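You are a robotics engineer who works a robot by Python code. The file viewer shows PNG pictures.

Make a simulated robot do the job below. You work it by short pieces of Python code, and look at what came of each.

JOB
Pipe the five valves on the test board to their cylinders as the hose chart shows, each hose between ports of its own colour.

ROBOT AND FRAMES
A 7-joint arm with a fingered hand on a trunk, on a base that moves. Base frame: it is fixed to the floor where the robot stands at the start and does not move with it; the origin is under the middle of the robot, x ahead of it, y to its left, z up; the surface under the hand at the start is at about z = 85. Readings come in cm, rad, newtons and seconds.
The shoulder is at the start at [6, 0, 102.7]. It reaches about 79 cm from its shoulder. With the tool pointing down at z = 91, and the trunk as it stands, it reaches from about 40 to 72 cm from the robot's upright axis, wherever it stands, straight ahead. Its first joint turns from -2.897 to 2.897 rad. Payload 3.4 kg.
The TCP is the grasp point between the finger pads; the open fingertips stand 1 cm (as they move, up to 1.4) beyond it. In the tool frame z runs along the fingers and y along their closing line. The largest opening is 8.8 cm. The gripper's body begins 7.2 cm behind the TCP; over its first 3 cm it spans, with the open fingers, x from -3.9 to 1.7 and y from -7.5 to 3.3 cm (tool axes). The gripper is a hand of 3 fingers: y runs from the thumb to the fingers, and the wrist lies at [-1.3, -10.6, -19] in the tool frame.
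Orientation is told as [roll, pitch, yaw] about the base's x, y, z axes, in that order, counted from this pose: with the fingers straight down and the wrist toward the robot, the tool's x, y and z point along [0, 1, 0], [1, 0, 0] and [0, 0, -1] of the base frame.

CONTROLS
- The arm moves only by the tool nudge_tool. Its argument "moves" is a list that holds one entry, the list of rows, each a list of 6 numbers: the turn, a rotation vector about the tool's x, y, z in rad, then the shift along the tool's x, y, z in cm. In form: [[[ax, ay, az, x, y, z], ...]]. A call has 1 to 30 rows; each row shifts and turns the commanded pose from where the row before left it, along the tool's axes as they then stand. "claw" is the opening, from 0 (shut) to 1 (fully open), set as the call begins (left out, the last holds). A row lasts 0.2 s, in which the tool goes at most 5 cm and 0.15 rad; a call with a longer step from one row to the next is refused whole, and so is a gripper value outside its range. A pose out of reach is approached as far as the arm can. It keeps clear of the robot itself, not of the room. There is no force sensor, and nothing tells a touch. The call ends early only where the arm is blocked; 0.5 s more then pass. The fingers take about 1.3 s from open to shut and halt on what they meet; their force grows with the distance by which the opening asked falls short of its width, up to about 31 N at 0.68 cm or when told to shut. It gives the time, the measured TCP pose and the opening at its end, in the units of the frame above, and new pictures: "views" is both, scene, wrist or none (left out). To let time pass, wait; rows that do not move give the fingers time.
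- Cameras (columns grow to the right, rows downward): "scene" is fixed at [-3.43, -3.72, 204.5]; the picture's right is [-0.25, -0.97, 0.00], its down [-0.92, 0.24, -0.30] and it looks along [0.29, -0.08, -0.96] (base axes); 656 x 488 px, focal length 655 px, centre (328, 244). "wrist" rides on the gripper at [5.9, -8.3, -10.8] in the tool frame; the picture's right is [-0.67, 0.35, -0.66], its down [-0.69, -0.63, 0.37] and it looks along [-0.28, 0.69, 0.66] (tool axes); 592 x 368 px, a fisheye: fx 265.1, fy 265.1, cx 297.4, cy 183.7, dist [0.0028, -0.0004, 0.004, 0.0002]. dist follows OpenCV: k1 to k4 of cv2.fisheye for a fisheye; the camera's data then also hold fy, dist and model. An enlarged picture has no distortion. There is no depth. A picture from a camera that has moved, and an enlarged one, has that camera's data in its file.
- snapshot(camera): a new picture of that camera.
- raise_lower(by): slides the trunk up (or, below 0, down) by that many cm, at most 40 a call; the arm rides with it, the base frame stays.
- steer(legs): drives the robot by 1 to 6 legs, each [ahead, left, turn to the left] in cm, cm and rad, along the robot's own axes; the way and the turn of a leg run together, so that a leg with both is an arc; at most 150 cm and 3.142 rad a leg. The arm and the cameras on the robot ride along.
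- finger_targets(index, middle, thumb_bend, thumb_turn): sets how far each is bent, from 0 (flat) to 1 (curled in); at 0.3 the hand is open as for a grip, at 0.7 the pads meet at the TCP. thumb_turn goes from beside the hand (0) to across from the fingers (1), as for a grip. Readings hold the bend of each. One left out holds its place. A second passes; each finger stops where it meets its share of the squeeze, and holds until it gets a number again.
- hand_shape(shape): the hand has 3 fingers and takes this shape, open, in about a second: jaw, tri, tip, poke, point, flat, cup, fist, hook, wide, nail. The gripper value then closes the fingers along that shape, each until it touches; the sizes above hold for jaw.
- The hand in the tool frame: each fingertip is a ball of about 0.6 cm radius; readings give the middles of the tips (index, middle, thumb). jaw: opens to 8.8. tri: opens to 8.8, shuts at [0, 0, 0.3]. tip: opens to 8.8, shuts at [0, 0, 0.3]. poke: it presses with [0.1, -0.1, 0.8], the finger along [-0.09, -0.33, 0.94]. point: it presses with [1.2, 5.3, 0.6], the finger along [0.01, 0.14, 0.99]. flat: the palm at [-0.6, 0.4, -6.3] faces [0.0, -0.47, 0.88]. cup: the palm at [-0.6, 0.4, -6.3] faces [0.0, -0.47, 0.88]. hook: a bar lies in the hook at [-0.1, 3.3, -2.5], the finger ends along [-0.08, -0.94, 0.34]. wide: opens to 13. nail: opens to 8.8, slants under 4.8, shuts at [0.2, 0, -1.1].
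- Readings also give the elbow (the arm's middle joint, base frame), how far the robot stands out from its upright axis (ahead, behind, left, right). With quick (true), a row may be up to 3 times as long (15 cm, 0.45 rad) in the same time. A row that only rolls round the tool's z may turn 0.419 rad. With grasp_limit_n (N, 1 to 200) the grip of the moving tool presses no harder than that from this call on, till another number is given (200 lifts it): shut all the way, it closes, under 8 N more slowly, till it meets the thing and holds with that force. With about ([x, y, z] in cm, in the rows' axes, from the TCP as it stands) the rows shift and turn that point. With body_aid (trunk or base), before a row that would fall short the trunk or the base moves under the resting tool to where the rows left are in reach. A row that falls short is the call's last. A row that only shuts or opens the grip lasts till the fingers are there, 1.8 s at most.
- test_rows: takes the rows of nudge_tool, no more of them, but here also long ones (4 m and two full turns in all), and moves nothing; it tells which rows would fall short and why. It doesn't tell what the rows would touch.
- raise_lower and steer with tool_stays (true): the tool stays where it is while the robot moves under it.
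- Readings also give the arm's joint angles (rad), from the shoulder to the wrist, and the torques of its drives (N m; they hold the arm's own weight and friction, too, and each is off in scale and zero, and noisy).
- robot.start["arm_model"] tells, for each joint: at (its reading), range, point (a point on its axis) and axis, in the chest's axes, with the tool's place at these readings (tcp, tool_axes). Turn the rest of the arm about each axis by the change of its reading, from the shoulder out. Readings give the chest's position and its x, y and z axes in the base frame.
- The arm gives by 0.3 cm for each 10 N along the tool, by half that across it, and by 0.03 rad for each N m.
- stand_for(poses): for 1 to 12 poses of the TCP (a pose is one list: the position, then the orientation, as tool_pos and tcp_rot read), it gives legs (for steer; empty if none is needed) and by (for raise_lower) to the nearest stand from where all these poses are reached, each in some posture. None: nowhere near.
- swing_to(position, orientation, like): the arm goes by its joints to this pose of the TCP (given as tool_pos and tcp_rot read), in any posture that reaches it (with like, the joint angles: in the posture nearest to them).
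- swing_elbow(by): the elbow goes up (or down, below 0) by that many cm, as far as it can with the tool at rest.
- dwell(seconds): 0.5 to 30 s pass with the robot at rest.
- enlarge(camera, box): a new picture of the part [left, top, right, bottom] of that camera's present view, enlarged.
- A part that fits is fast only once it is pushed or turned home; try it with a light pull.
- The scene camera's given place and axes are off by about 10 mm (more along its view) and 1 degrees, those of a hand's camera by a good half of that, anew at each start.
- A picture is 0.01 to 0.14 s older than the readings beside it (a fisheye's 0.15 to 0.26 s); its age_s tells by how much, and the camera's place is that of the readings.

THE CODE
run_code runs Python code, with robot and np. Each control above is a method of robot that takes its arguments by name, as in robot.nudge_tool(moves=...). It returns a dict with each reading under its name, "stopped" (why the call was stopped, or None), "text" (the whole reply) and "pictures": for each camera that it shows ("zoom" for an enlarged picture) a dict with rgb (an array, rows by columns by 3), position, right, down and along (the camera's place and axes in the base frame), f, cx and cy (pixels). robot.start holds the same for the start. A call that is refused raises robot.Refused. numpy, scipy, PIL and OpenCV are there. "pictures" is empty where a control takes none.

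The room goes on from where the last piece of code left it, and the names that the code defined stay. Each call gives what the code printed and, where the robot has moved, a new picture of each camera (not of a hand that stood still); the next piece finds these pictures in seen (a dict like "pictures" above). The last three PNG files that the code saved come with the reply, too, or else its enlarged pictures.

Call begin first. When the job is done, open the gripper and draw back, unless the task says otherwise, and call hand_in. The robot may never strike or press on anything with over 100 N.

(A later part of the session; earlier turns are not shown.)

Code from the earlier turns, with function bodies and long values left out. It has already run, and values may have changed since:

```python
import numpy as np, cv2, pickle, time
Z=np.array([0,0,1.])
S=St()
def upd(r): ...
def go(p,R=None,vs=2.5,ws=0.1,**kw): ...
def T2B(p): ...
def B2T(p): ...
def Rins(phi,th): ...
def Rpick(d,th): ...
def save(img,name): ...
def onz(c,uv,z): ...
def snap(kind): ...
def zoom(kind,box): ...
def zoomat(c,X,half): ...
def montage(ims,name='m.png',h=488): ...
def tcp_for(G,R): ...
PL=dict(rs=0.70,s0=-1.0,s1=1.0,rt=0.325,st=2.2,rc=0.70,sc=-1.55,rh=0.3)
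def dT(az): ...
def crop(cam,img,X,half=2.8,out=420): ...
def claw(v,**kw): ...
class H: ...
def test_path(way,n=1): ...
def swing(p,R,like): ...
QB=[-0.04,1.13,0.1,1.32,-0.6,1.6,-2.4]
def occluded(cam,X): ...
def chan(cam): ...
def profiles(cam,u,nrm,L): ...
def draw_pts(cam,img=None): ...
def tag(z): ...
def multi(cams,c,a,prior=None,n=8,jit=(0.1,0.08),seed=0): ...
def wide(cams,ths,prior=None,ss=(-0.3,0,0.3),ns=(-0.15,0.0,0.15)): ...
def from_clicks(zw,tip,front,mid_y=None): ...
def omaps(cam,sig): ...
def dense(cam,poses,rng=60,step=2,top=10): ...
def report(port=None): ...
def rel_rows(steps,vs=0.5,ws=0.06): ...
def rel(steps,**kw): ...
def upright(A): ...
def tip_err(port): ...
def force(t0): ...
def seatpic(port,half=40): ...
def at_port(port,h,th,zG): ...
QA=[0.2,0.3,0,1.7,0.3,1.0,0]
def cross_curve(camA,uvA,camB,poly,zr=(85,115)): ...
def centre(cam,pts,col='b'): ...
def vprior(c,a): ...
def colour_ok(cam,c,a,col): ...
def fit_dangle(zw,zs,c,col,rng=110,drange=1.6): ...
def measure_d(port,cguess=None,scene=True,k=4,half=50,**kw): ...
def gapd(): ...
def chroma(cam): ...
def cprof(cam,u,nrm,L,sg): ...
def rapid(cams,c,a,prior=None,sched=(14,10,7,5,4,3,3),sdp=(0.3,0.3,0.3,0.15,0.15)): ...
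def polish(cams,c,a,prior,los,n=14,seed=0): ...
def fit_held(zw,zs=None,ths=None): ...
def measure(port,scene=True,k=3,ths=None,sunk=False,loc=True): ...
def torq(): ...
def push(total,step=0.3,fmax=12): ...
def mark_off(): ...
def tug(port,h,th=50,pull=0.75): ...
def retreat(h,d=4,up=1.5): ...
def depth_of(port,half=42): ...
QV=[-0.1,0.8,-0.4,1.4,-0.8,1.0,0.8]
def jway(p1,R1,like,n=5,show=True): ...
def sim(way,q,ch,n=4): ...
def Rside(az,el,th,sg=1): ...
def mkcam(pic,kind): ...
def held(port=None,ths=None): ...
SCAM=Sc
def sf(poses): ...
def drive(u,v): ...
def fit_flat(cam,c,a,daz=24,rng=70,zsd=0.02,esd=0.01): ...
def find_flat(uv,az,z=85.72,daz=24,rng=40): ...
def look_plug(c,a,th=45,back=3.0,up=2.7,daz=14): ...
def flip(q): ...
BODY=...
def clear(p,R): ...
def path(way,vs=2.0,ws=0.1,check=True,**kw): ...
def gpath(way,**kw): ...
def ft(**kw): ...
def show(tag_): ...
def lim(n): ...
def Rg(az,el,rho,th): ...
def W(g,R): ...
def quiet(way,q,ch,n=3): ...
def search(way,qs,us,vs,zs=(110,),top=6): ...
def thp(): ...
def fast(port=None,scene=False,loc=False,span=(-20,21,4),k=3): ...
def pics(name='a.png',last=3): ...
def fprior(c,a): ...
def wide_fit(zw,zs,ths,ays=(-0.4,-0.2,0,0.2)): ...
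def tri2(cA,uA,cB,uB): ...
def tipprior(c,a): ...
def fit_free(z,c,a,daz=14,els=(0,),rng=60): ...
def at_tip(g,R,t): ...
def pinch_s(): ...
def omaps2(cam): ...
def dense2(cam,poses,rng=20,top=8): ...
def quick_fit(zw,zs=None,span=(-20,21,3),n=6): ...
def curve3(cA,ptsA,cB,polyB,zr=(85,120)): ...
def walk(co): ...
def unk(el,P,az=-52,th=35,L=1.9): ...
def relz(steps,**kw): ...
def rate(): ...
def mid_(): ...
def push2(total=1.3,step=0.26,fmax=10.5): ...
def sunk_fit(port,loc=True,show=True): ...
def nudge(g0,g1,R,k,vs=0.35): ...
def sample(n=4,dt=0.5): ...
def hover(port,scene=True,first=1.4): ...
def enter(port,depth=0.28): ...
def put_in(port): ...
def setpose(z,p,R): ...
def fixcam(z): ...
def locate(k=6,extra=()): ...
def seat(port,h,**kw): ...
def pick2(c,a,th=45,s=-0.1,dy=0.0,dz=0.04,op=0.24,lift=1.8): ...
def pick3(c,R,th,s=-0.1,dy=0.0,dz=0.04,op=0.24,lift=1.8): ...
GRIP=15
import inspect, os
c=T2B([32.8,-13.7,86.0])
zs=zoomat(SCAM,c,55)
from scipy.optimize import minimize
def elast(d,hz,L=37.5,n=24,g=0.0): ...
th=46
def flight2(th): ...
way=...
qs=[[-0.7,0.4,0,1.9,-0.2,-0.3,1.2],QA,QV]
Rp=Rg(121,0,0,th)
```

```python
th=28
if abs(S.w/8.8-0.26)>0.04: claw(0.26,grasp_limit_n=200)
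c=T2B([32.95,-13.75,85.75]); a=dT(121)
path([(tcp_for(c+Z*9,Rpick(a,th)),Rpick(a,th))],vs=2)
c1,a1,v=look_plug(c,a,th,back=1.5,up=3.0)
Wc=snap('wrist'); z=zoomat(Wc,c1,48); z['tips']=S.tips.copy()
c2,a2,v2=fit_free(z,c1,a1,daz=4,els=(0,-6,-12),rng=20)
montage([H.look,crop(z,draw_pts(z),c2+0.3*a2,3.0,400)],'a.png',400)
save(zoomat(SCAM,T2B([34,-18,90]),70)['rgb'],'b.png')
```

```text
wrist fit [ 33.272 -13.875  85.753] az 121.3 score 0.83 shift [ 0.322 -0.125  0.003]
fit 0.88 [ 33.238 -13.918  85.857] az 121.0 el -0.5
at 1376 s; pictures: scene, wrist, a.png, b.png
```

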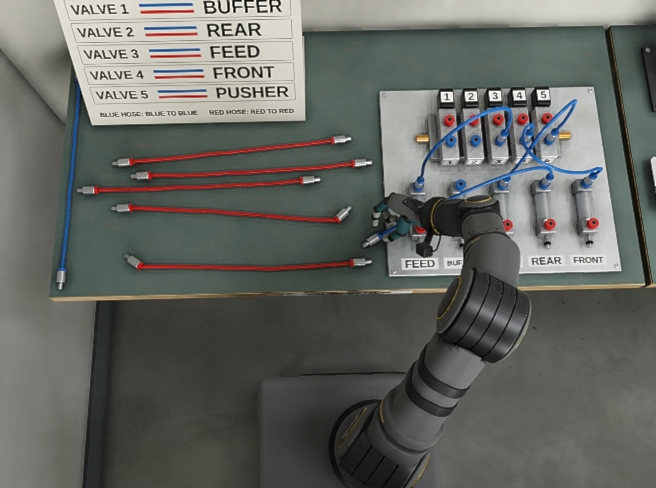

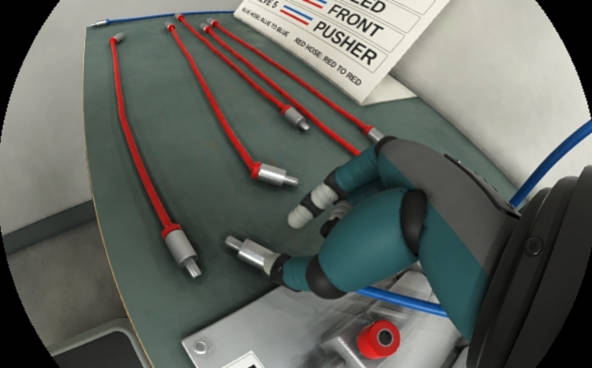

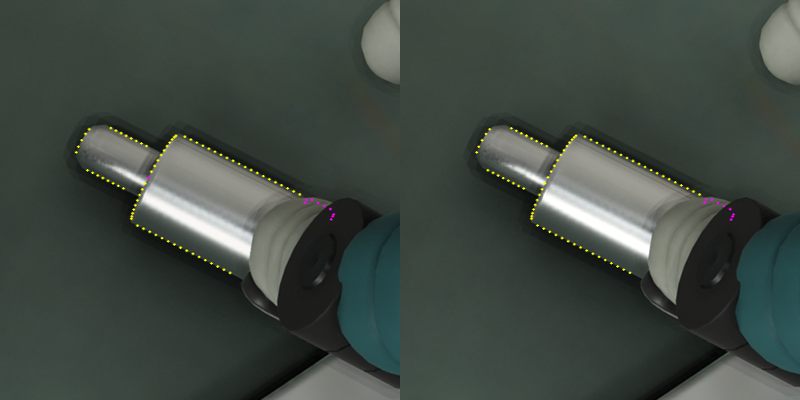

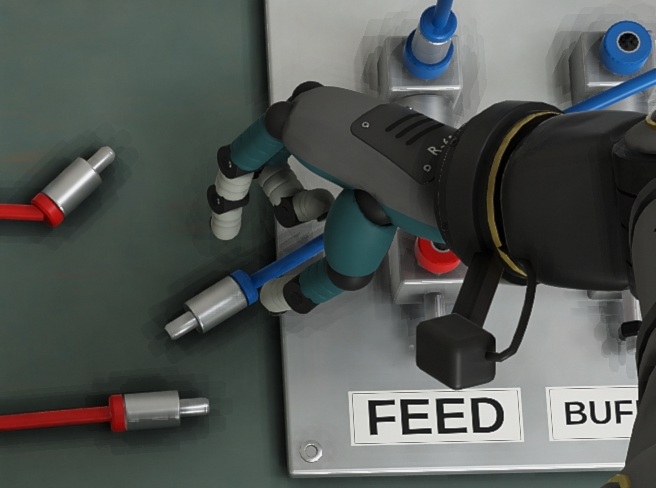

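```python
H.shots=[]
fl=flight2(46)
print(test_path([W((33.2,-13.9,87.7),Rpick(a1,th))]+fl))
if pick2(c1,a1,th):
    path(fl[:2],vs=2.0,ws=0.1,check=False); print('gap %.2f'%gapd())
    fast(span=(-12,25,4)); pinch_s(); pics(last=1)
```

```text
True
pick err [-0.02 -0.03  0.08] tip gaps 2.39 2.22 2.24 mid [ 0.06  -0.01   0.365]
gap 2.27
t1383 score 0.69/0.00 th 27.2 ay -0.01 c [ 0.319 -0.06   0.226] dtip 0.00 axis [-0.136  0.989  0.062]
pinch at s -0.26, plug outward by -0.24, gap 2.27
at 1383 s; pictures: scene, wrist, a.png
```

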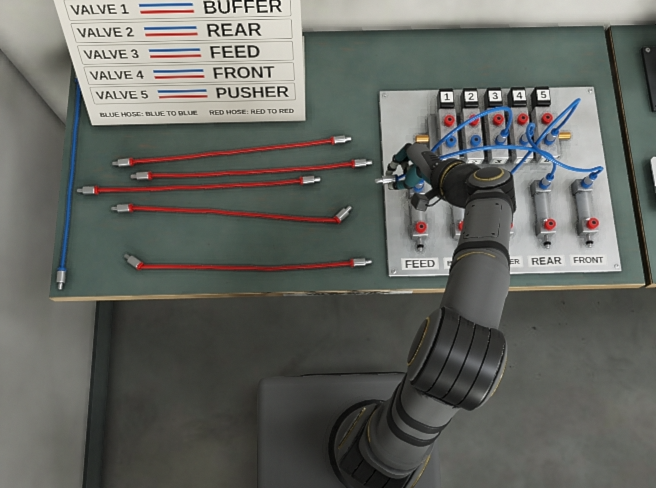

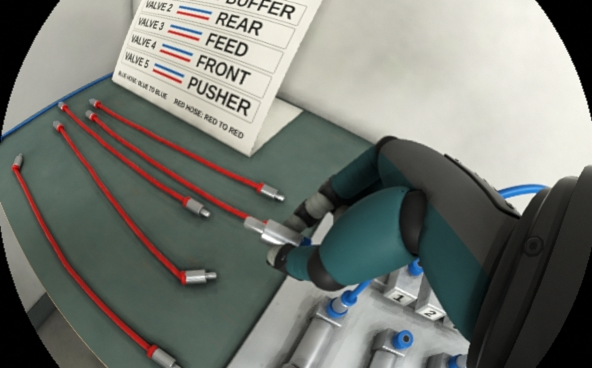

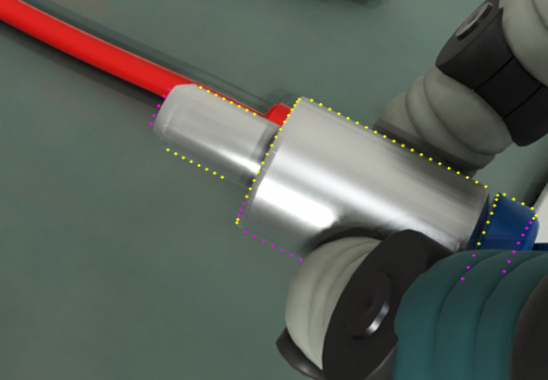

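```python
path(fl[2:5],vs=2.0,ws=0.1,check=False); print('gap %.2f'%gapd())
fast(span=(-12,25,4)); pinch_s(); pics(last=1)
save(zoomat(SCAM,T2B([46,-35,100]),120)['rgb'],'b.png')
```

```text
gap 2.29
t1387 score 0.76/0.00 th 29.3 ay -0.05 c [ 0.272 -0.128  0.304] dtip -0.00 axis [ 0.481  0.784 -0.391]
pinch at s -0.17, plug outward by -0.19, gap 2.29
at 1387 s; pictures: scene, wrist, a.png, b.png
```

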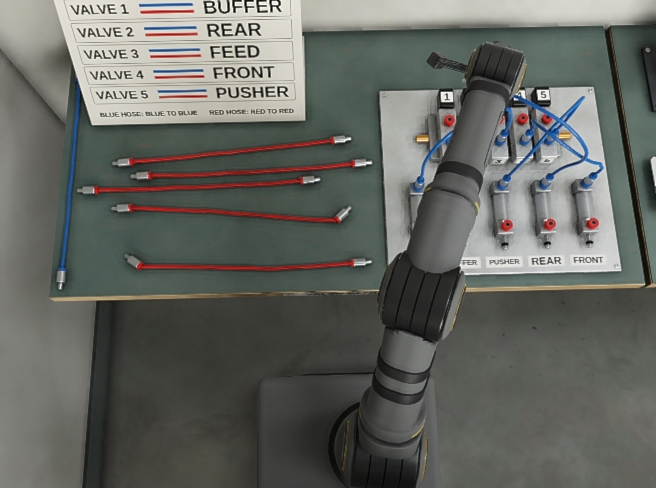

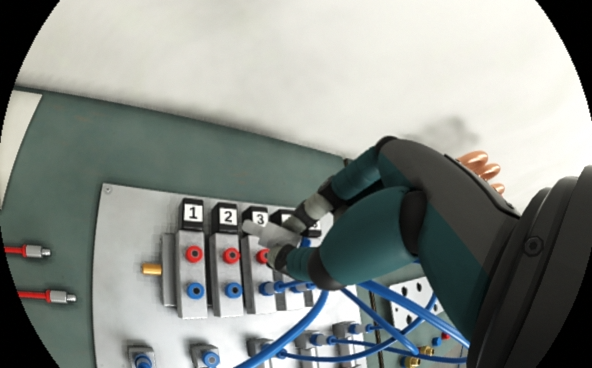

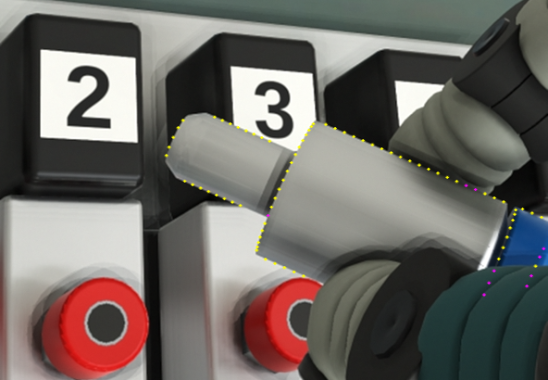

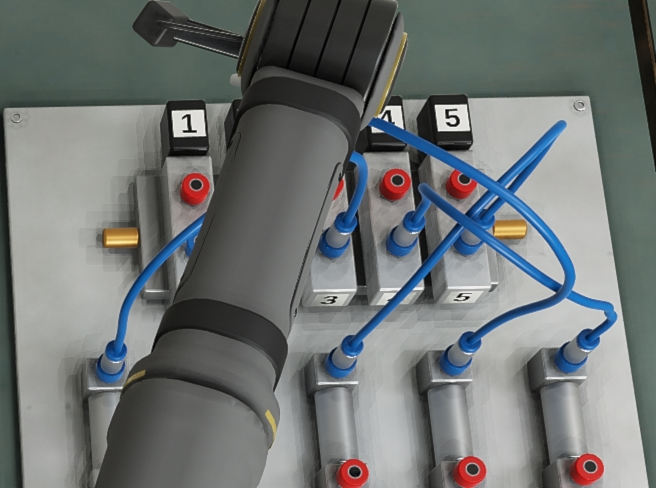

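```python
path([W((52,-31,102),Rg(55,-45,-6,46))],vs=1.5,ws=0.1); 
for k in range(4):
    fast(span=(-8,17,4)); pinch_s()
    if thp()>42: break
    upd(robot.dwell(seconds=1.5))
pics(last=1)
save(zoomat(SCAM,T2B([46,-35,100]),120)['rgb'],'b.png')
```

```text
t1389 score 0.74/0.00 th 29.7 ay -0.03 c [ 0.266 -0.137  0.282] dtip 0.00 axis [ 0.508  0.717 -0.478]
pinch at s -0.15, plug outward by -0.20, gap 2.29
t1391 score 0.70/0.00 th 28.9 ay -0.03 c [ 0.274 -0.141  0.282] dtip 0.00 axis [ 0.507  0.726 -0.465]
pinch at s -0.16, plug outward by -0.21, gap 2.29
t1392 score 0.71/0.00 th 29.5 ay -0.03 c [ 0.266 -0.138  0.283] dtip -0.00 axis [ 0.508  0.718 -0.475]
pinch at s -0.15, plug outward by -0.20, gap 2.29
t1394 score 0.71/0.00 th 29.6 ay -0.03 c [ 0.266 -0.137  0.283] dtip 0.00 axis [ 0.508  0.718 -0.476]
pinch at s -0.15, plug outward by -0.20, gap 2.29
at 1395 s; pictures: scene, wrist, a.png, b.png
```

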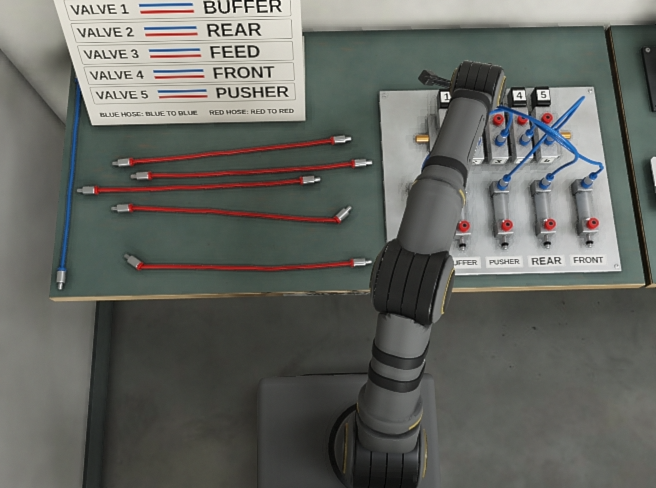

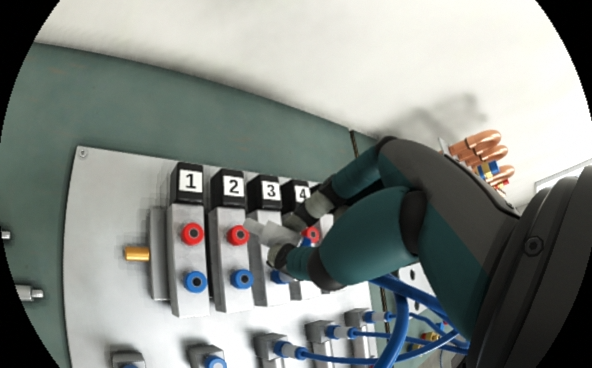

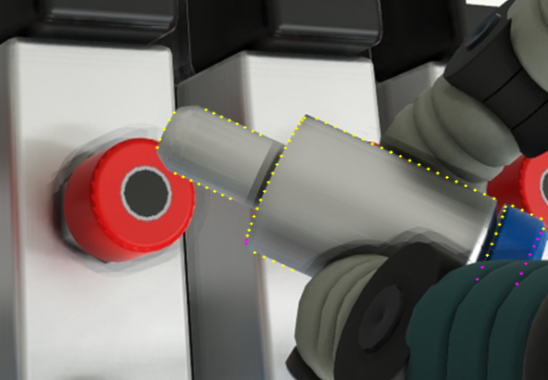

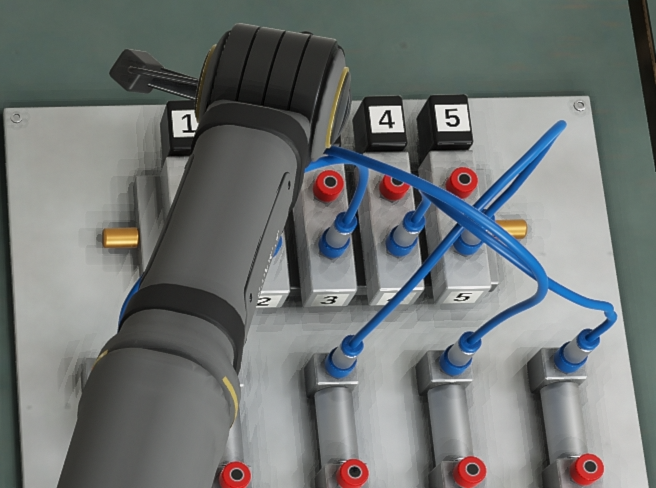

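```python
claw(0,grasp_limit_n=6)
for k in range(3):
    fast(span=(-8,21,4)); pinch_s()
    if thp()>40 or gapd()<1.9: break
    upd(robot.dwell(seconds=1.0))
claw(0,grasp_limit_n=GRIP); fast(span=(-8,21,4)); pinch_s()
pics(last=1)
Wc=snap('wrist'); save(zoom('wrist',[300,200,520,368])['rgb'],'b.png')
```

```text
t1396 score 0.72/0.00 th 29.6 ay -0.02 c [ 0.289 -0.044  0.291] dtip -0.00 axis [ 0.51   0.716 -0.477]
pinch at s -0.22, plug outward by -0.11, gap 2.14
t1397 score 0.72/0.00 th 29.4 ay -0.03 c [ 0.28  -0.113  0.293] dtip -0.00 axis [ 0.508  0.72  -0.473]
pinch at s -0.22, plug outward by -0.14, gap 2.29
t1398 score 0.72/0.00 th 29.0 ay -0.03 c [ 0.284 -0.106  0.304] dtip -0.00 axis [ 0.506  0.726 -0.466]
pinch at s -0.23, plug outward by -0.13, gap 2.29
t1400 score 0.72/0.00 th 29.7 ay -0.02 c [ 0.278 -0.111  0.249] dtip -0.00 axis [ 0.51   0.716 -0.478]
pinch at s -0.15, plug outward by -0.09, gap 2.22
at 1400 s; pictures: scene, wrist, a.png, b.png
```

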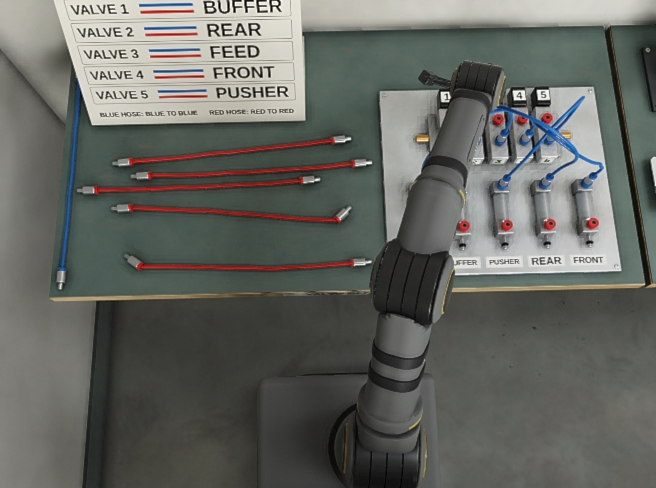

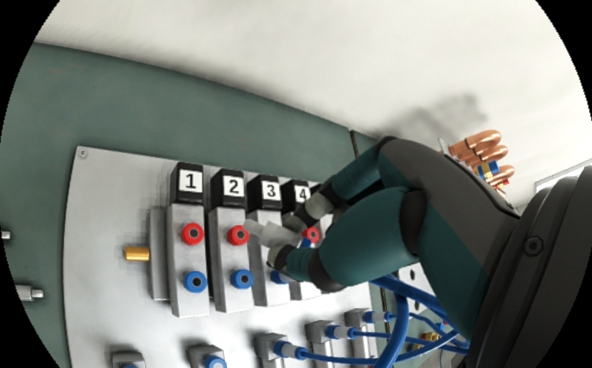

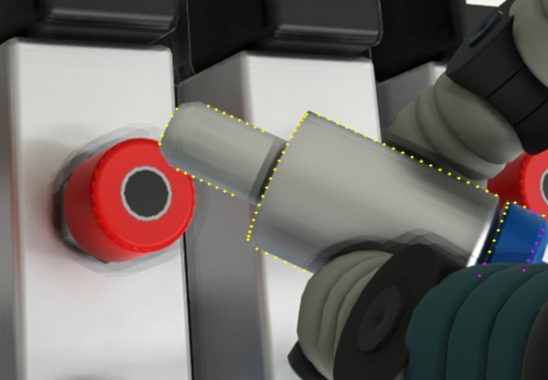

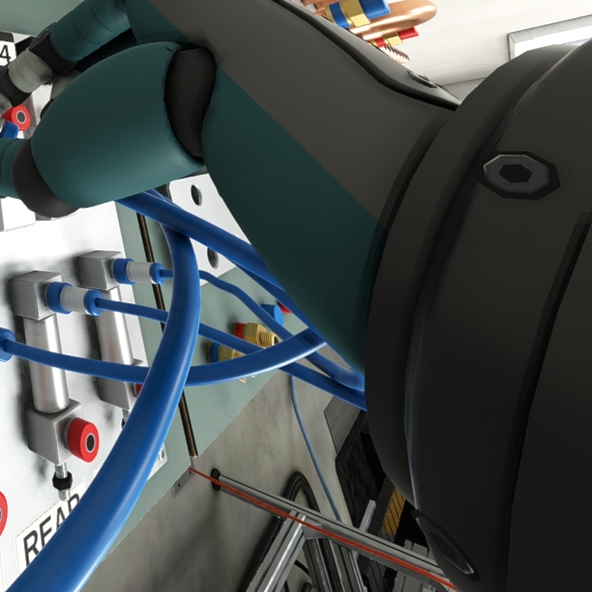

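```python
def hover(port,scene=True,first=1.4,lo=20):
    if first:
        relz([(Z*first-tip_err(port),upright(H.A),1.0)],ws=0.09)
    fast(port,scene=scene,loc=True,span=(-12,13,3),k=4)
    if H.v<0.45 or not lo<thp()<72: return False
    for k in range(5):
        e=tip_err(port); w=upright(H.A); big=np.linalg.norm(e[:2])>0.25 or np.linalg.norm(w)>0.06 or e[2]>0.9
        relz([(Z*(0.55 if big else 0.33)-e,w if np.linalg.norm(w)>0.035 else w*0,0.45)]); fast(port,scene=scene,loc=True,span=(-6,7,3),k=4); e=tip_err(port)
        if H.v>0.5 and np.linalg.norm(e[:2])<0.13 and abs(H.dtip)<0.2 and np.linalg.norm(upright(H.A))<0.06: return True
        if H.v<0.35 or not lo<thp()<72: return False
    return False
way=[W((51.5,-32,100),Rg(55,-66,-4,40)),W((50.4,-33,96.8),Rins(-128,38))]
q=sim(way+[W((50.1,-33.3,93.3),Rins(-128,30))],S.q,(S.cp,S.cR))
print(test_path(way+[W((50.1,-33.3,93.3),Rins(-128,30))]))
```

```text
[ 51.557 -31.94  100.26 ] q [-0.127  0.924 -0.538  1.024 -0.285  0.901  0.517] err 0.00 elbow [ 18.775 -10.973 123.642] wrist [ 48.18  -20.024 118.162]
[ 50.516 -32.852  96.998] q [-0.229  1.207 -0.674  0.858 -0.488  1.078  0.554] err 0.00 elbow [ 21.292  -8.432 117.064] wrist [ 50.903 -15.164 109.682]
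[ 50.232 -33.132  93.47 ] q [-0.213  1.375 -0.691  0.727 -0.535  1.153  0.57 ] err 0.00 elbow [ 22.107  -8.725 112.777] wrist [ 51.621 -14.161 104.058]
True
at 1400 s; pictures: scene, wrist
```

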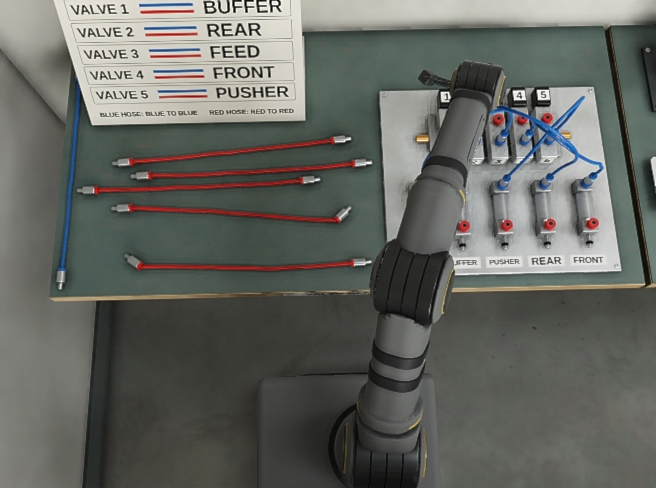

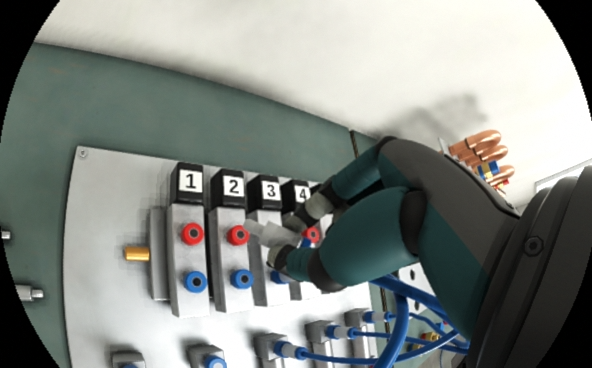

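```python
path(way,vs=1.5,ws=0.1,check=False); print('gap %.2f'%gapd())
fast('v2b',scene=True,loc=True,span=(-12,17,4),k=6); pinch_s(); print(list(H.g))
pics(last=1)
```

```text
gap 2.14
  pnp n 8 worst 0.67 true-read [0.1  0.11 0.08]
t1402 score 0.73/0.48 th 29.6 ay -0.04 c [ 0.245 -0.033  0.405] dtip 0.01 axis [ 0.06   0.142 -0.988] tip-port [0.405 0.79  2.317]
   hole shift [ 0.065 -0.249] gap 2.14
pinch at s -0.17, plug outward by -0.04, gap 2.14
['v1b', 'v2b', 'v3r', 'v1r', 'v2r', 'c2b', 'v4r', 'v5r']
at 1402 s; pictures: scene, wrist, a.png
```

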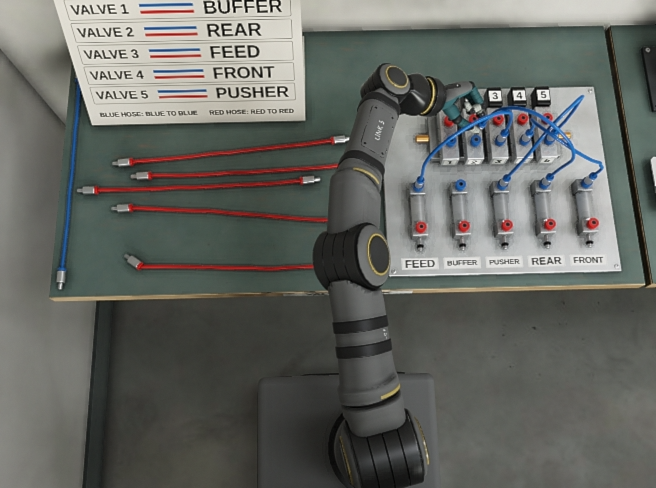

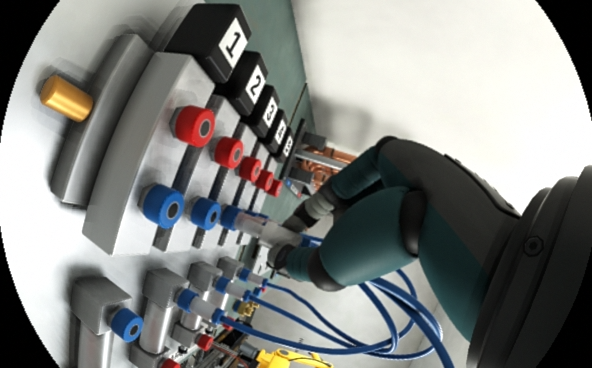

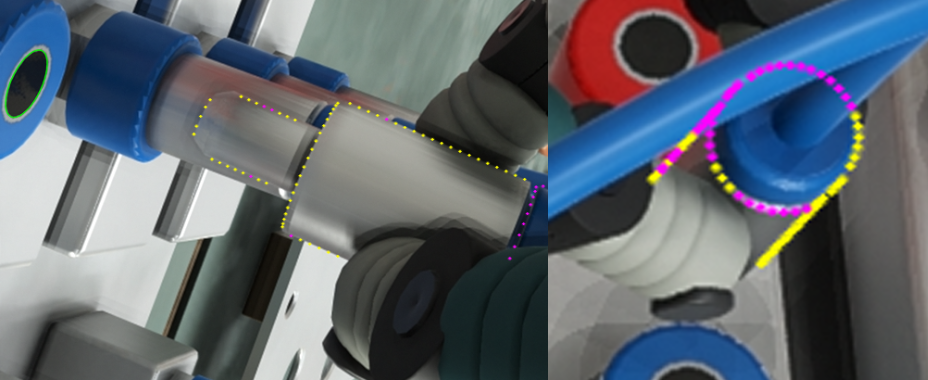

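```python
ok=hover('v2b',scene=True,first=1.2); print(ok,list(H.g)); pics(last=2)
```

```text
pnp n 4 worst 0.83 true-read [-0.11  0.07  0.29]
t1403 score 0.84/0.63 th 29.0 ay -0.04 c [ 0.245 -0.035  0.403] dtip 0.11 axis [ 0.014  0.019 -1.   ] tip-port [-0.057 -0.003  1.333]
   hole shift [ 0.616 -0.41 ] gap 2.14
  pnp n 3 worst 0.07 true-read [-0.11  0.05  0.1 ]
t1404 score 0.79/0.60 th 28.9 ay -0.04 c [ 0.263 -0.047  0.34 ] dtip 0.06 axis [ 0.007  0.007 -1.   ] tip-port [ 0.05  -0.006  0.514]
   hole shift [-1.241  1.392] gap 2.14
True ['v1b', 'v2b', 'v1r']
at 1404 s; pictures: scene, wrist, a.png
```

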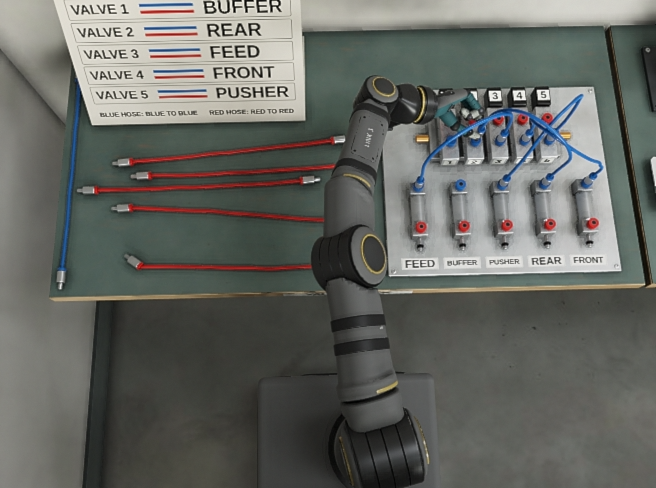

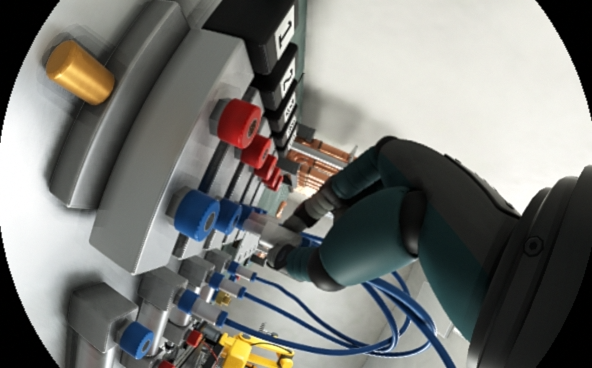

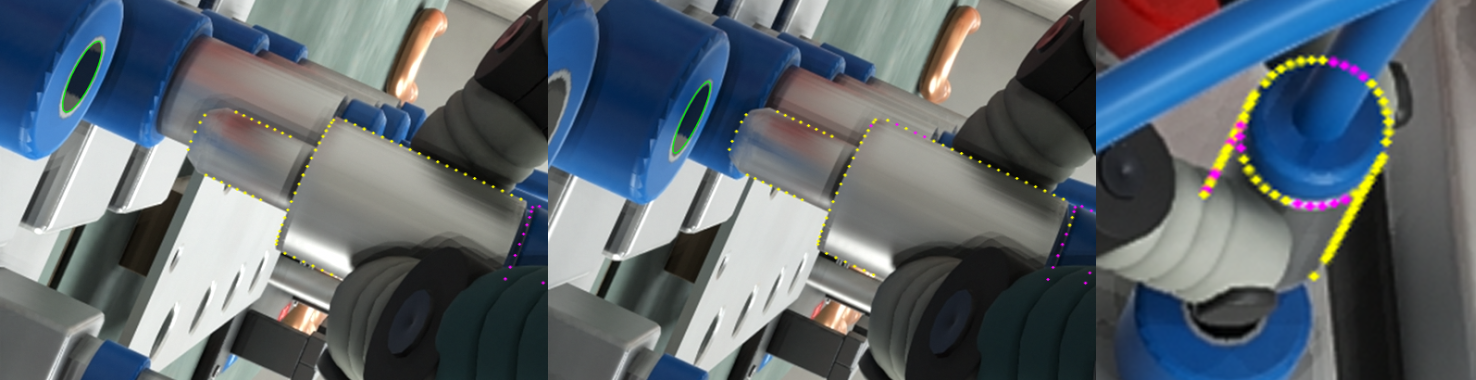

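```python
F=enter('v2b')
if gapd()<1.75 or F[2]<-3.6:
    relz([(Z*0.7,np.zeros(3),0.35)]); print('RIM? backed off')
else:
    push2(fmax=12); sunk_fit('v2b',loc=False)
pics(last=1)
```

```text
entered, force [-1.2  0.3 -0.6]
push 0.11/4/0.03 0.48/4/0.21 0.73/6/0.03 0.78/6/0.04 0.87/10/0.08
sunk: score 0.66 depth 0.76 tilt [-0.02  0.   -1.  ] tip [-0.07  0.01 -0.76] pinch-port [-0.23 -0.15  1.53]
pinch at s -0.03, plug outward by -0.24, gap 2.05
at 1410 s; pictures: scene, wrist, a.png
```

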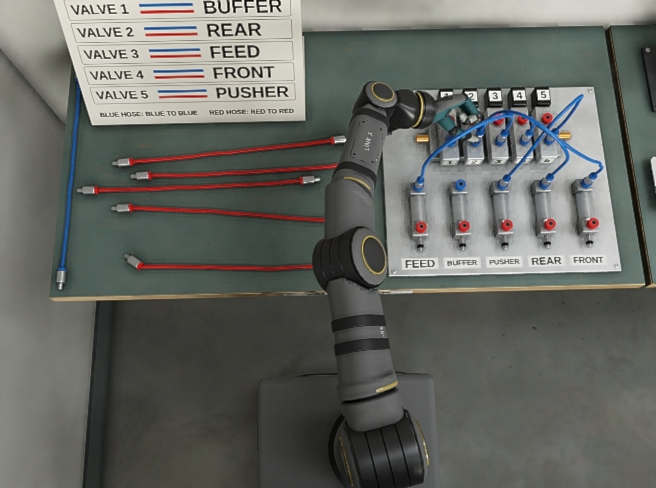

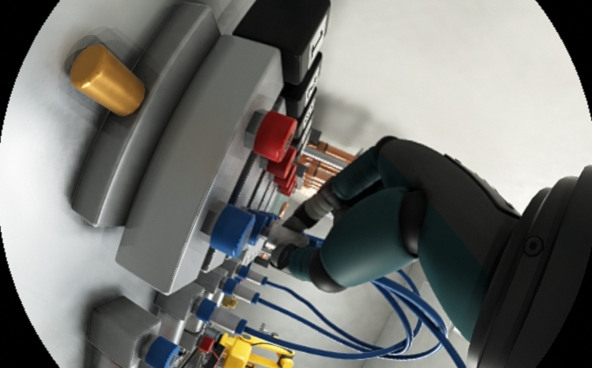

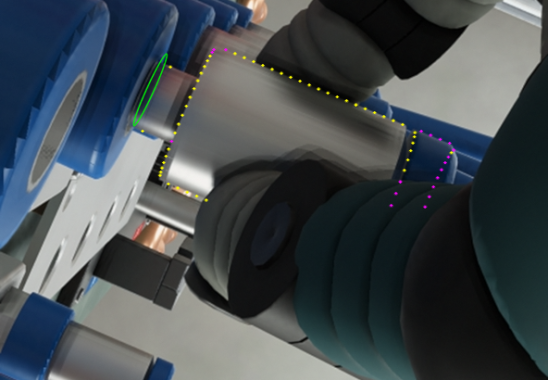

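```python
ok=seat('v2b',-130,depth=0.68); print(ok); save(H.seat,'a.png')
```

```text
pnp n 2 worst 0.01 true-read [-0.13  0.19  0.08]
seat: gap 1.27 0.07/8 0.50/7 0.72/9 0.66/13 0.98/18
  pnp n 5 worst 0.51 true-read [ 0.    0.01 -0.07]
DEPTH v2b 1.23 (score 0.68)
True
at 1423 s; pictures: scene, wrist, a.png
```

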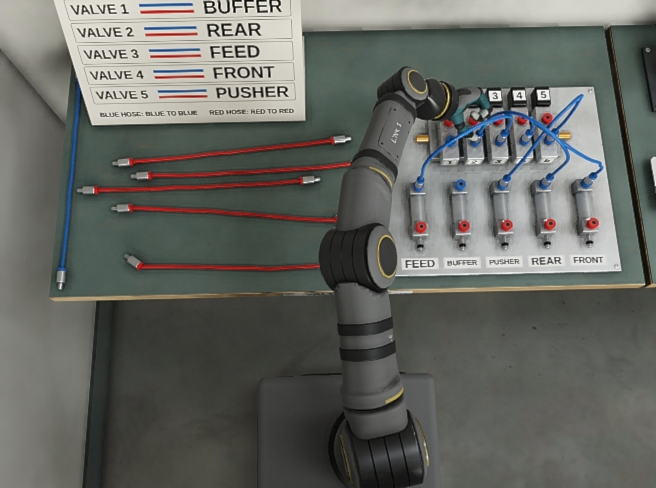

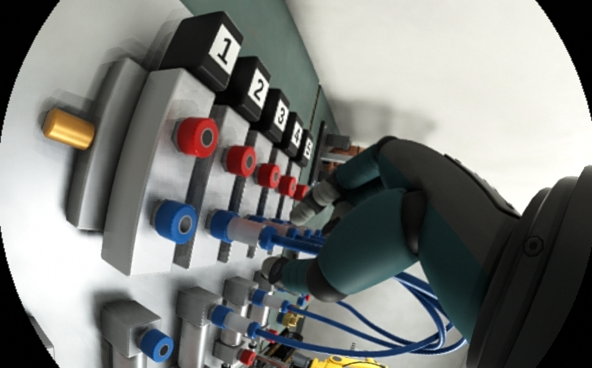

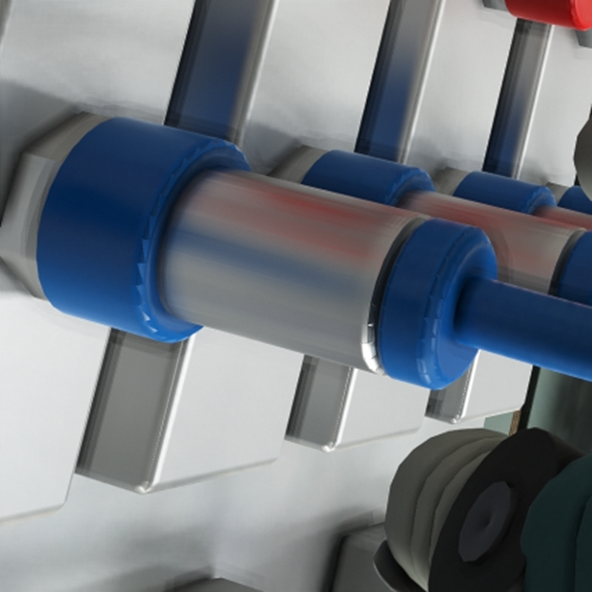

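```python
go(S.p+dT(50)*4+Z*0.7,S.R,vs=0.9)
way=[W((53,-25,100),Rg(52,-80,0,47)),W((52,-20,108),Rg(55,-55,0,45)),W((42,-10,114),Rg(80,-35,0,45)),W((30,-5,114),Rg(100,-25,0,45))]
sim(way,S.q,(S.cp,S.cR)); print([round(clear(*w),1) for w in way])
path(way,vs=2.2)
drive(-20,0)
sc=snap('scene'); save(zoomat(sc,T2B([45,-35,95]),130)['rgb'],'a.png'); save(zoomat(sc,T2B([30,40,86]),60)['rgb'],'b.png')
```

```text
[ 53.07  -24.911 100.248] q [-0.27   1.041 -0.574  0.865 -0.355  1.087  0.614] err 0.00 elbow [ 19.653  -7.533 120.888] wrist [ 50.439 -11.086 116.862]
[ 52.004 -19.994 108.273] q [-0.309  0.633 -0.501  1.183 -0.219  0.912  0.61 ] err 0.00 elbow [ 13.594  -8.257 129.425] wrist [ 44.508 -12.247 127.189]
[ 41.985 -10.085 114.259] q [-0.321  0.007 -0.34   1.785  0.073  0.685  0.174] err 0.00 elbow [ -0.277 -12.11  136.236] wrist [ 30.77  -12.725 132.732]
[ 30.023  -5.128 114.24 ] q [-0.395 -0.4   -0.391  2.176  0.357  0.759 -0.259] err 0.00 elbow [-10.048 -16.086 135.447] wrist [ 20.931 -14.535 131.643]
[9, 9, 9, 9]
at 1432 s; pictures: scene, wrist, a.png, b.png
```

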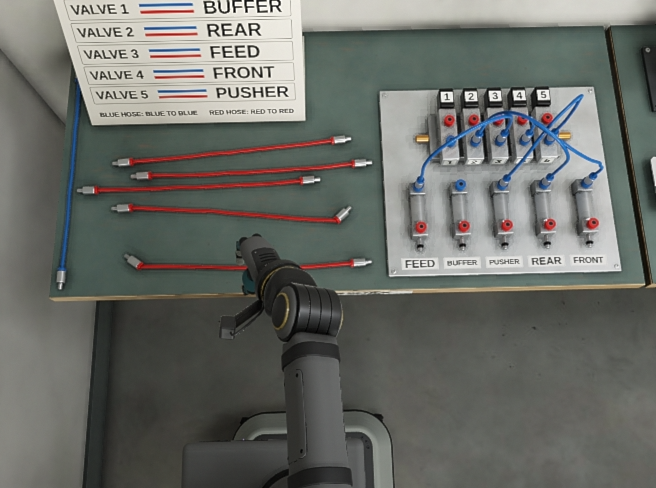

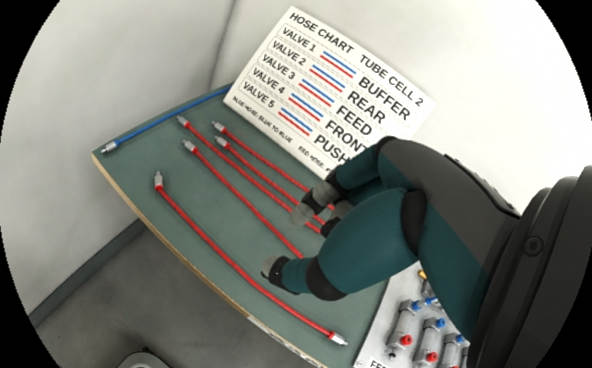

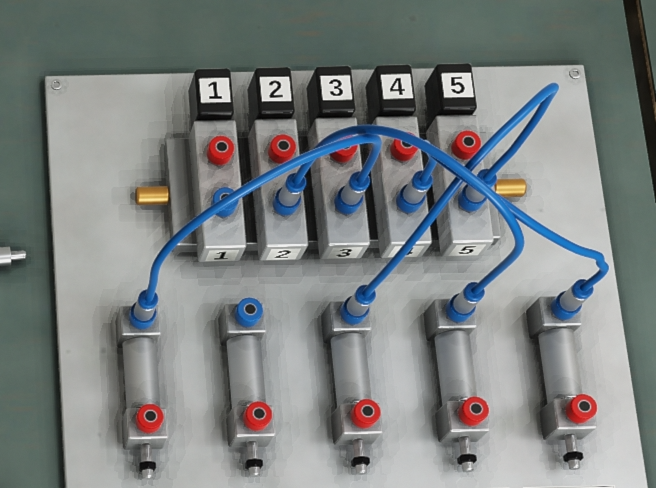

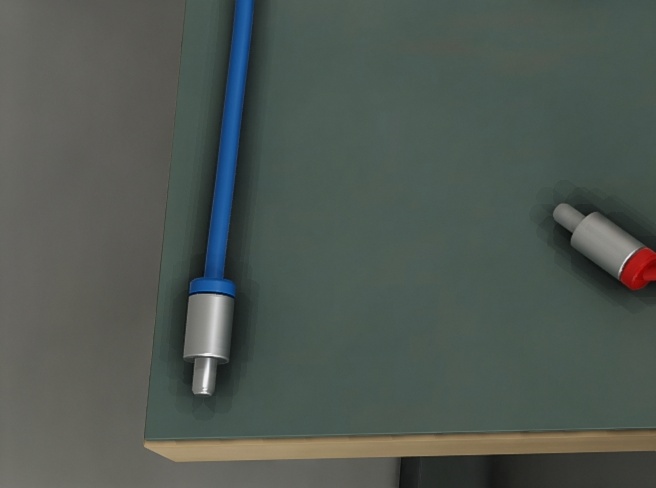

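```python
H.col='b'
c,a,zs,v=find_flat((27,43.8),180)
z1=zoom('scene',[40,290,160,380]); save(z1['rgb'],'a.png')
z2=zoom('scene',[20,40,140,130]); save(z2['rgb'],'b.png')
print(BODY)
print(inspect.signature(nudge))
```

```text
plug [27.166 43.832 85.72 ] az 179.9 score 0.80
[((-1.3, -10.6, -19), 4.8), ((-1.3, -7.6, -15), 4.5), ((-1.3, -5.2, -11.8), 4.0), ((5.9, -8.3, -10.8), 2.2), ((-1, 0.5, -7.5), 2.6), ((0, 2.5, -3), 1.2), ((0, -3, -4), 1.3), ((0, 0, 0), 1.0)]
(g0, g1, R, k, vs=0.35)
at 1432 s; pictures: a.png, b.png
```

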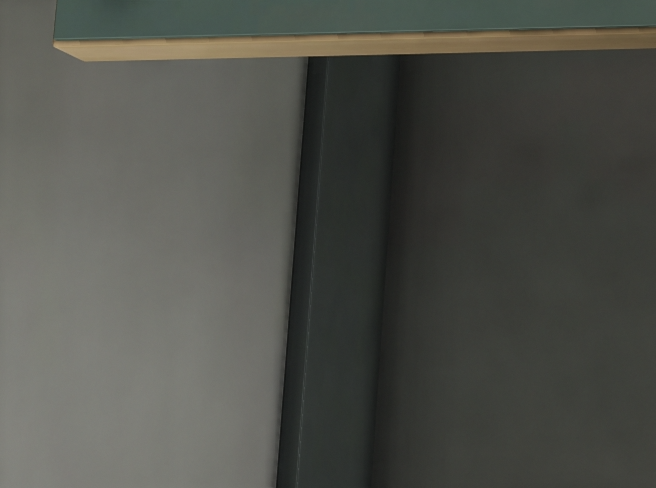

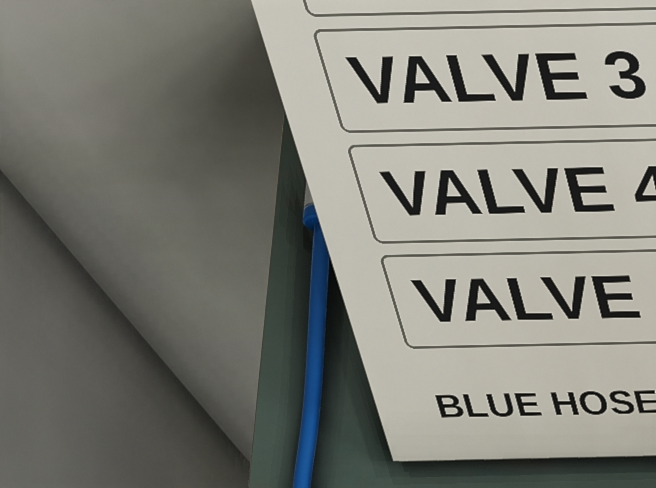

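```python
for uv in [(400,60),(372,485)]: print('skirting foot',B2T(onz(z1,uv,0)))
for uv in [(309,60),(277,485)]: print('wall at skirting top', [np.round(B2T(onz(z1,uv,h)),1).tolist() for h in (8,10,12)])
for uv in [(0,170),(248,460)]: print('corner',[np.round(B2T(onz(z2,uv,h)),1).tolist() for h in (20,40,60,85)])
print('table edge',B2T(onz(z2,(250,470),85)),B2T(onz(z1,(55,38),85)),'chart corner',B2T(onz(z2,(393,460),85.2)), 'far collar',B2T(onz(z2,(312,215),85.7)))
```

```text
skirting foot [40.053 62.059  0.   ]
skirting foot [15.795 62.     0.   ]
wall at skirting top [[38.5, 64.5, 8.0], [38.1, 63.8, 10.0], [37.7, 63.1, 12.0]]
wall at skirting top [[15.2, 64.5, 8.0], [15.1, 63.8, 10.0], [14.9, 63.1, 12.0]]
corner [[110.3, 90.0, 20.0], [98.1, 79.7, 40.0], [85.9, 69.3, 60.0], [70.6, 56.4, 85.0]]
corner [[91.4, 74.0, 20.0], [81.2, 65.4, 40.0], [71.1, 56.8, 60.0], [58.4, 46.1, 85.0]]
table edge [58.015 45.986 85.   ] [23.692 45.913 85.   ] chart corner [58.193 40.718 85.2  ] far collar [68.025 44.295 85.7  ]
at 1432 s; pictures: none, as the robot has not moved
```

```python
def clear(p,R):
    worst=9
    for b,r in BODY:
        u,v,z=B2T(p+R@np.array(b))
        du=max(58+0.22*(min(z,120)-85)-u,0); dv=max(-1.5-v,0,v-41.5); dz=max(z-121,0); worst=min(worst,np.linalg.norm([du,dv,dz])-r)
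        worst=min(worst,78-u-r,61-v-r)
    return worst
th=15
pk=[W((28,43.8,89),Rg(180,0,0,th)),W((27.2,43.8,85.7),Rg(180,0,0,th))]
lift=[W((28,43.8,93),Rg(180,20,10,th)),W((31,43.8,103),Rg(180,42,38,th)),W((35,43.8,116),Rg(180,62,68,th)),W((37,43,127),Rg(172,78,80,th)),W((35,41,134),Rg(90,82,0,th))]
out=search(pk+lift,[S.q,QA],(-22,-18,-14,-10),(0,5,10,15,20),zs=(110,))
lay=[W((33,-6,134),Rg(90,82,0,th)),W((33,-4,126),Rg(90,78,0,th)),W((33,6,120),Rg(90,62,0,th)),W((33,19,109),Rg(90,45,0,th)),W((33,31,96),Rg(90,24,0,th)),W((33.3,38,86.3),Rg(90,0,0,th))]
out=search(lay,[S.q,QA],(-22,-18,-14,-10),(-30,-25,-20,-15,-10,-5,0),zs=(110,))
```

```text
margin 0.63 base (-18,10,110) posture 1 elbow z 114 [-0.19  1.06  0.49  1.15  0.33  0.94 -1.24] [ 0.8   0.79  1.65  1.68  2.19  0.12 -1.33]
margin 0.63 base (-14,15,110) posture 1 elbow z 119 [-0.04  0.86  0.5   1.53  0.43  0.83 -1.4 ] [ 1.21  0.66  1.83  1.91  1.87  0.26 -0.86]
margin 0.59 base (-14,20,110) posture 1 elbow z 120 [ 0.07  0.8   0.49  1.63  0.46  0.86 -1.51] [ 1.58  0.36  1.86  1.93  1.75  0.63 -0.5 ]
margin 0.59 base (-18,15,110) posture 1 elbow z 115 [-0.06  0.98  0.49  1.3   0.36  0.94 -1.35] [ 1.    0.73  1.67  1.74  1.6   0.23 -0.68]
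margin 0.52 base (-18,20,110) posture 1 elbow z 116 [ 0.05  0.92  0.48  1.41  0.39  0.96 -1.45] [ 1.19  0.46  1.53  1.77  1.62  0.57 -0.46]
margin 0.49 base (-14,10,110) posture 1 elbow z 117 [-0.16  0.93  0.51  1.4   0.39  0.82 -1.28] [ 0.99  0.64  1.75  1.85  2.34  0.22 -1.33]
margin 0.63 base (-22,-5,110) posture 1 elbow z 117 [ 0.61  0.35  0.16  1.43  1.65  1.39 -0.15] [-0.59  1.16  0.34  0.98  2.07 -0.56 -1.62]
margin 0.54 base (-22,0,110) posture 1 elbow z 121 [ 0.68  0.46  0.15  1.28  1.62  1.48 -0.1 ] [-0.57  1.    0.18  1.25  2.1  -0.39 -1.55]
margin 0.49 base (-18,-10,110) posture 0 elbow z 112 [-0.53  0.23 -1.06  1.72  1.89  1.52 -0.19] [-1.3   1.44 -1.08  0.89  0.94  0.62  0.72]
margin 0.42 base (-22,-10,110) posture 0 elbow z 109 [-0.35  0.38 -0.92  1.54  1.99  1.53 -0.13] [-1.05  1.56 -1.11  0.46  0.86  0.74  0.87]
margin 0.42 base (-22,-10,110) posture 1 elbow z 110 [ 0.52  0.27  0.18  1.54  1.69  1.29 -0.2 ] [-0.7   1.45  0.53  0.46  2.05 -0.78 -1.83]
margin 0.40 base (-14,-15,110) posture 0 elbow z 113 [-0.74 -0.16 -0.98  1.95  1.67  1.16 -0.29] [-0.86  1.33  0.37  0.67  2.07 -0.78 -1.55]
at 1432 s; pictures: none, as the robot has not moved
```

```python
print({k:S.r[k] for k in S.r if 'stand' in k or 'out' in k})
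drive(-17,10); print(B2T(S.p),B2T(S.cp))
app=[W((27,34,106),Rg(140,-10,0,th+15)),W((28,43,95),Rg(180,0,0,th))]
q=sim(app+pk+lift,S.q,(S.cp,S.cR)); print([round(clear(*w),1) for w in app+pk+lift])
```

```text
{'stands out': [44.3, 27.0, 25.8, 28.1]}
[ 23.023  16.969 114.21 ] [-17.164  10.094 110.17 ]
[ 27.1    33.916 106.24 ] q [-0.715  0.27  -0.491  1.799  0.972  0.939 -1.033] err 0.00 elbow [ -2.593  15.29  134.489] wrist [ 26.179  20.868 123.644]
[28.109 43.    95.25 ] q [-0.637  0.856 -0.288  1.232  0.995  1.205 -1.476] err 0.00 elbow [  7.029  22.247 124.773] wrist [ 34.244  32.412 113.259]
[28.109 43.8   89.25 ] q [-0.612  0.983 -0.229  1.206  1.019  1.112 -1.542] err 0.00 elbow [  8.602  22.923 121.859] wrist [ 34.244  33.212 107.259]
[27.309 43.8   85.95 ] q [-0.595  1.028 -0.183  1.236  1.028  1.044 -1.598] err 0.00 elbow [  9.159  22.999 120.767] wrist [ 33.443  33.212 103.96 ]
[28.186 43.757 93.195] q [-0.416  1.163 -0.077  0.891  1.063  1.447 -1.319] err 0.00 elbow [ 12.116  20.01  117.388] wrist [ 39.388  30.202 106.035]
[ 31.213  43.646 103.074] q [-0.168  1.177  0.204  0.927  1.339  1.52  -1.161] err 0.00 elbow [ 13.767  14.955 117.091] wrist [ 40.905  24.217 104.672]
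[ 35.134  43.568 115.948] q [ 0.07   0.892  0.502  1.402  1.784  1.241 -1.17 ] err 0.00 elbow [ 11.12   10.134 124.208] wrist [ 35.303  22.907 109.092]
[ 37.03   42.747 126.903] q [ 0.234  0.52   0.723  1.698  2.279  0.884 -1.168] err 0.00 elbow [  4.196   8.734 131.514] wrist [ 28.502  24.183 119.388]
[ 35.     40.737 133.927] q [ 0.402  0.175  0.804  1.723  2.051  0.612 -0.581] err 0.00 elbow [ -3.808   9.633 135.429] wrist [ 24.415  22.053 130.359]
[9, 9, 9, 9, 9, 9, 9, 9, 9]
at 1433 s; pictures: scene, wrist
```

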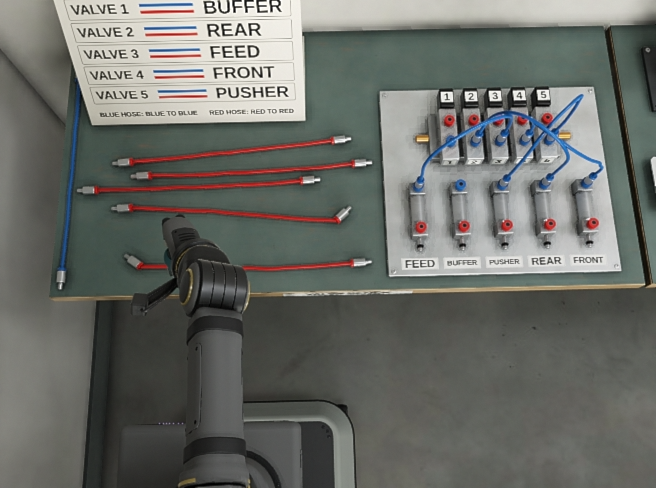

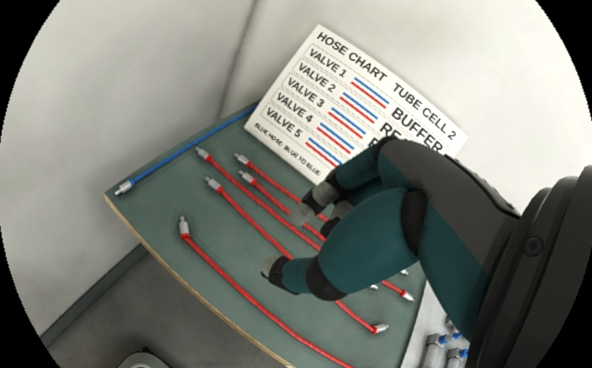

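```python
path(app,vs=2.5,ws=0.13)
c1,a1,v=look_plug(c,a,th,back=2.0,up=2.7); save(H.look,'a.png')
print(test_path([W((27.2,43.8,87.5),Rpick(a1,th))]+lift))
```

```text
wrist fit [27.542 43.816 85.723] az -179.9 score 0.80 shift [ 0.377 -0.016  0.003]
True
at 1439 s; pictures: scene, wrist, a.png
```

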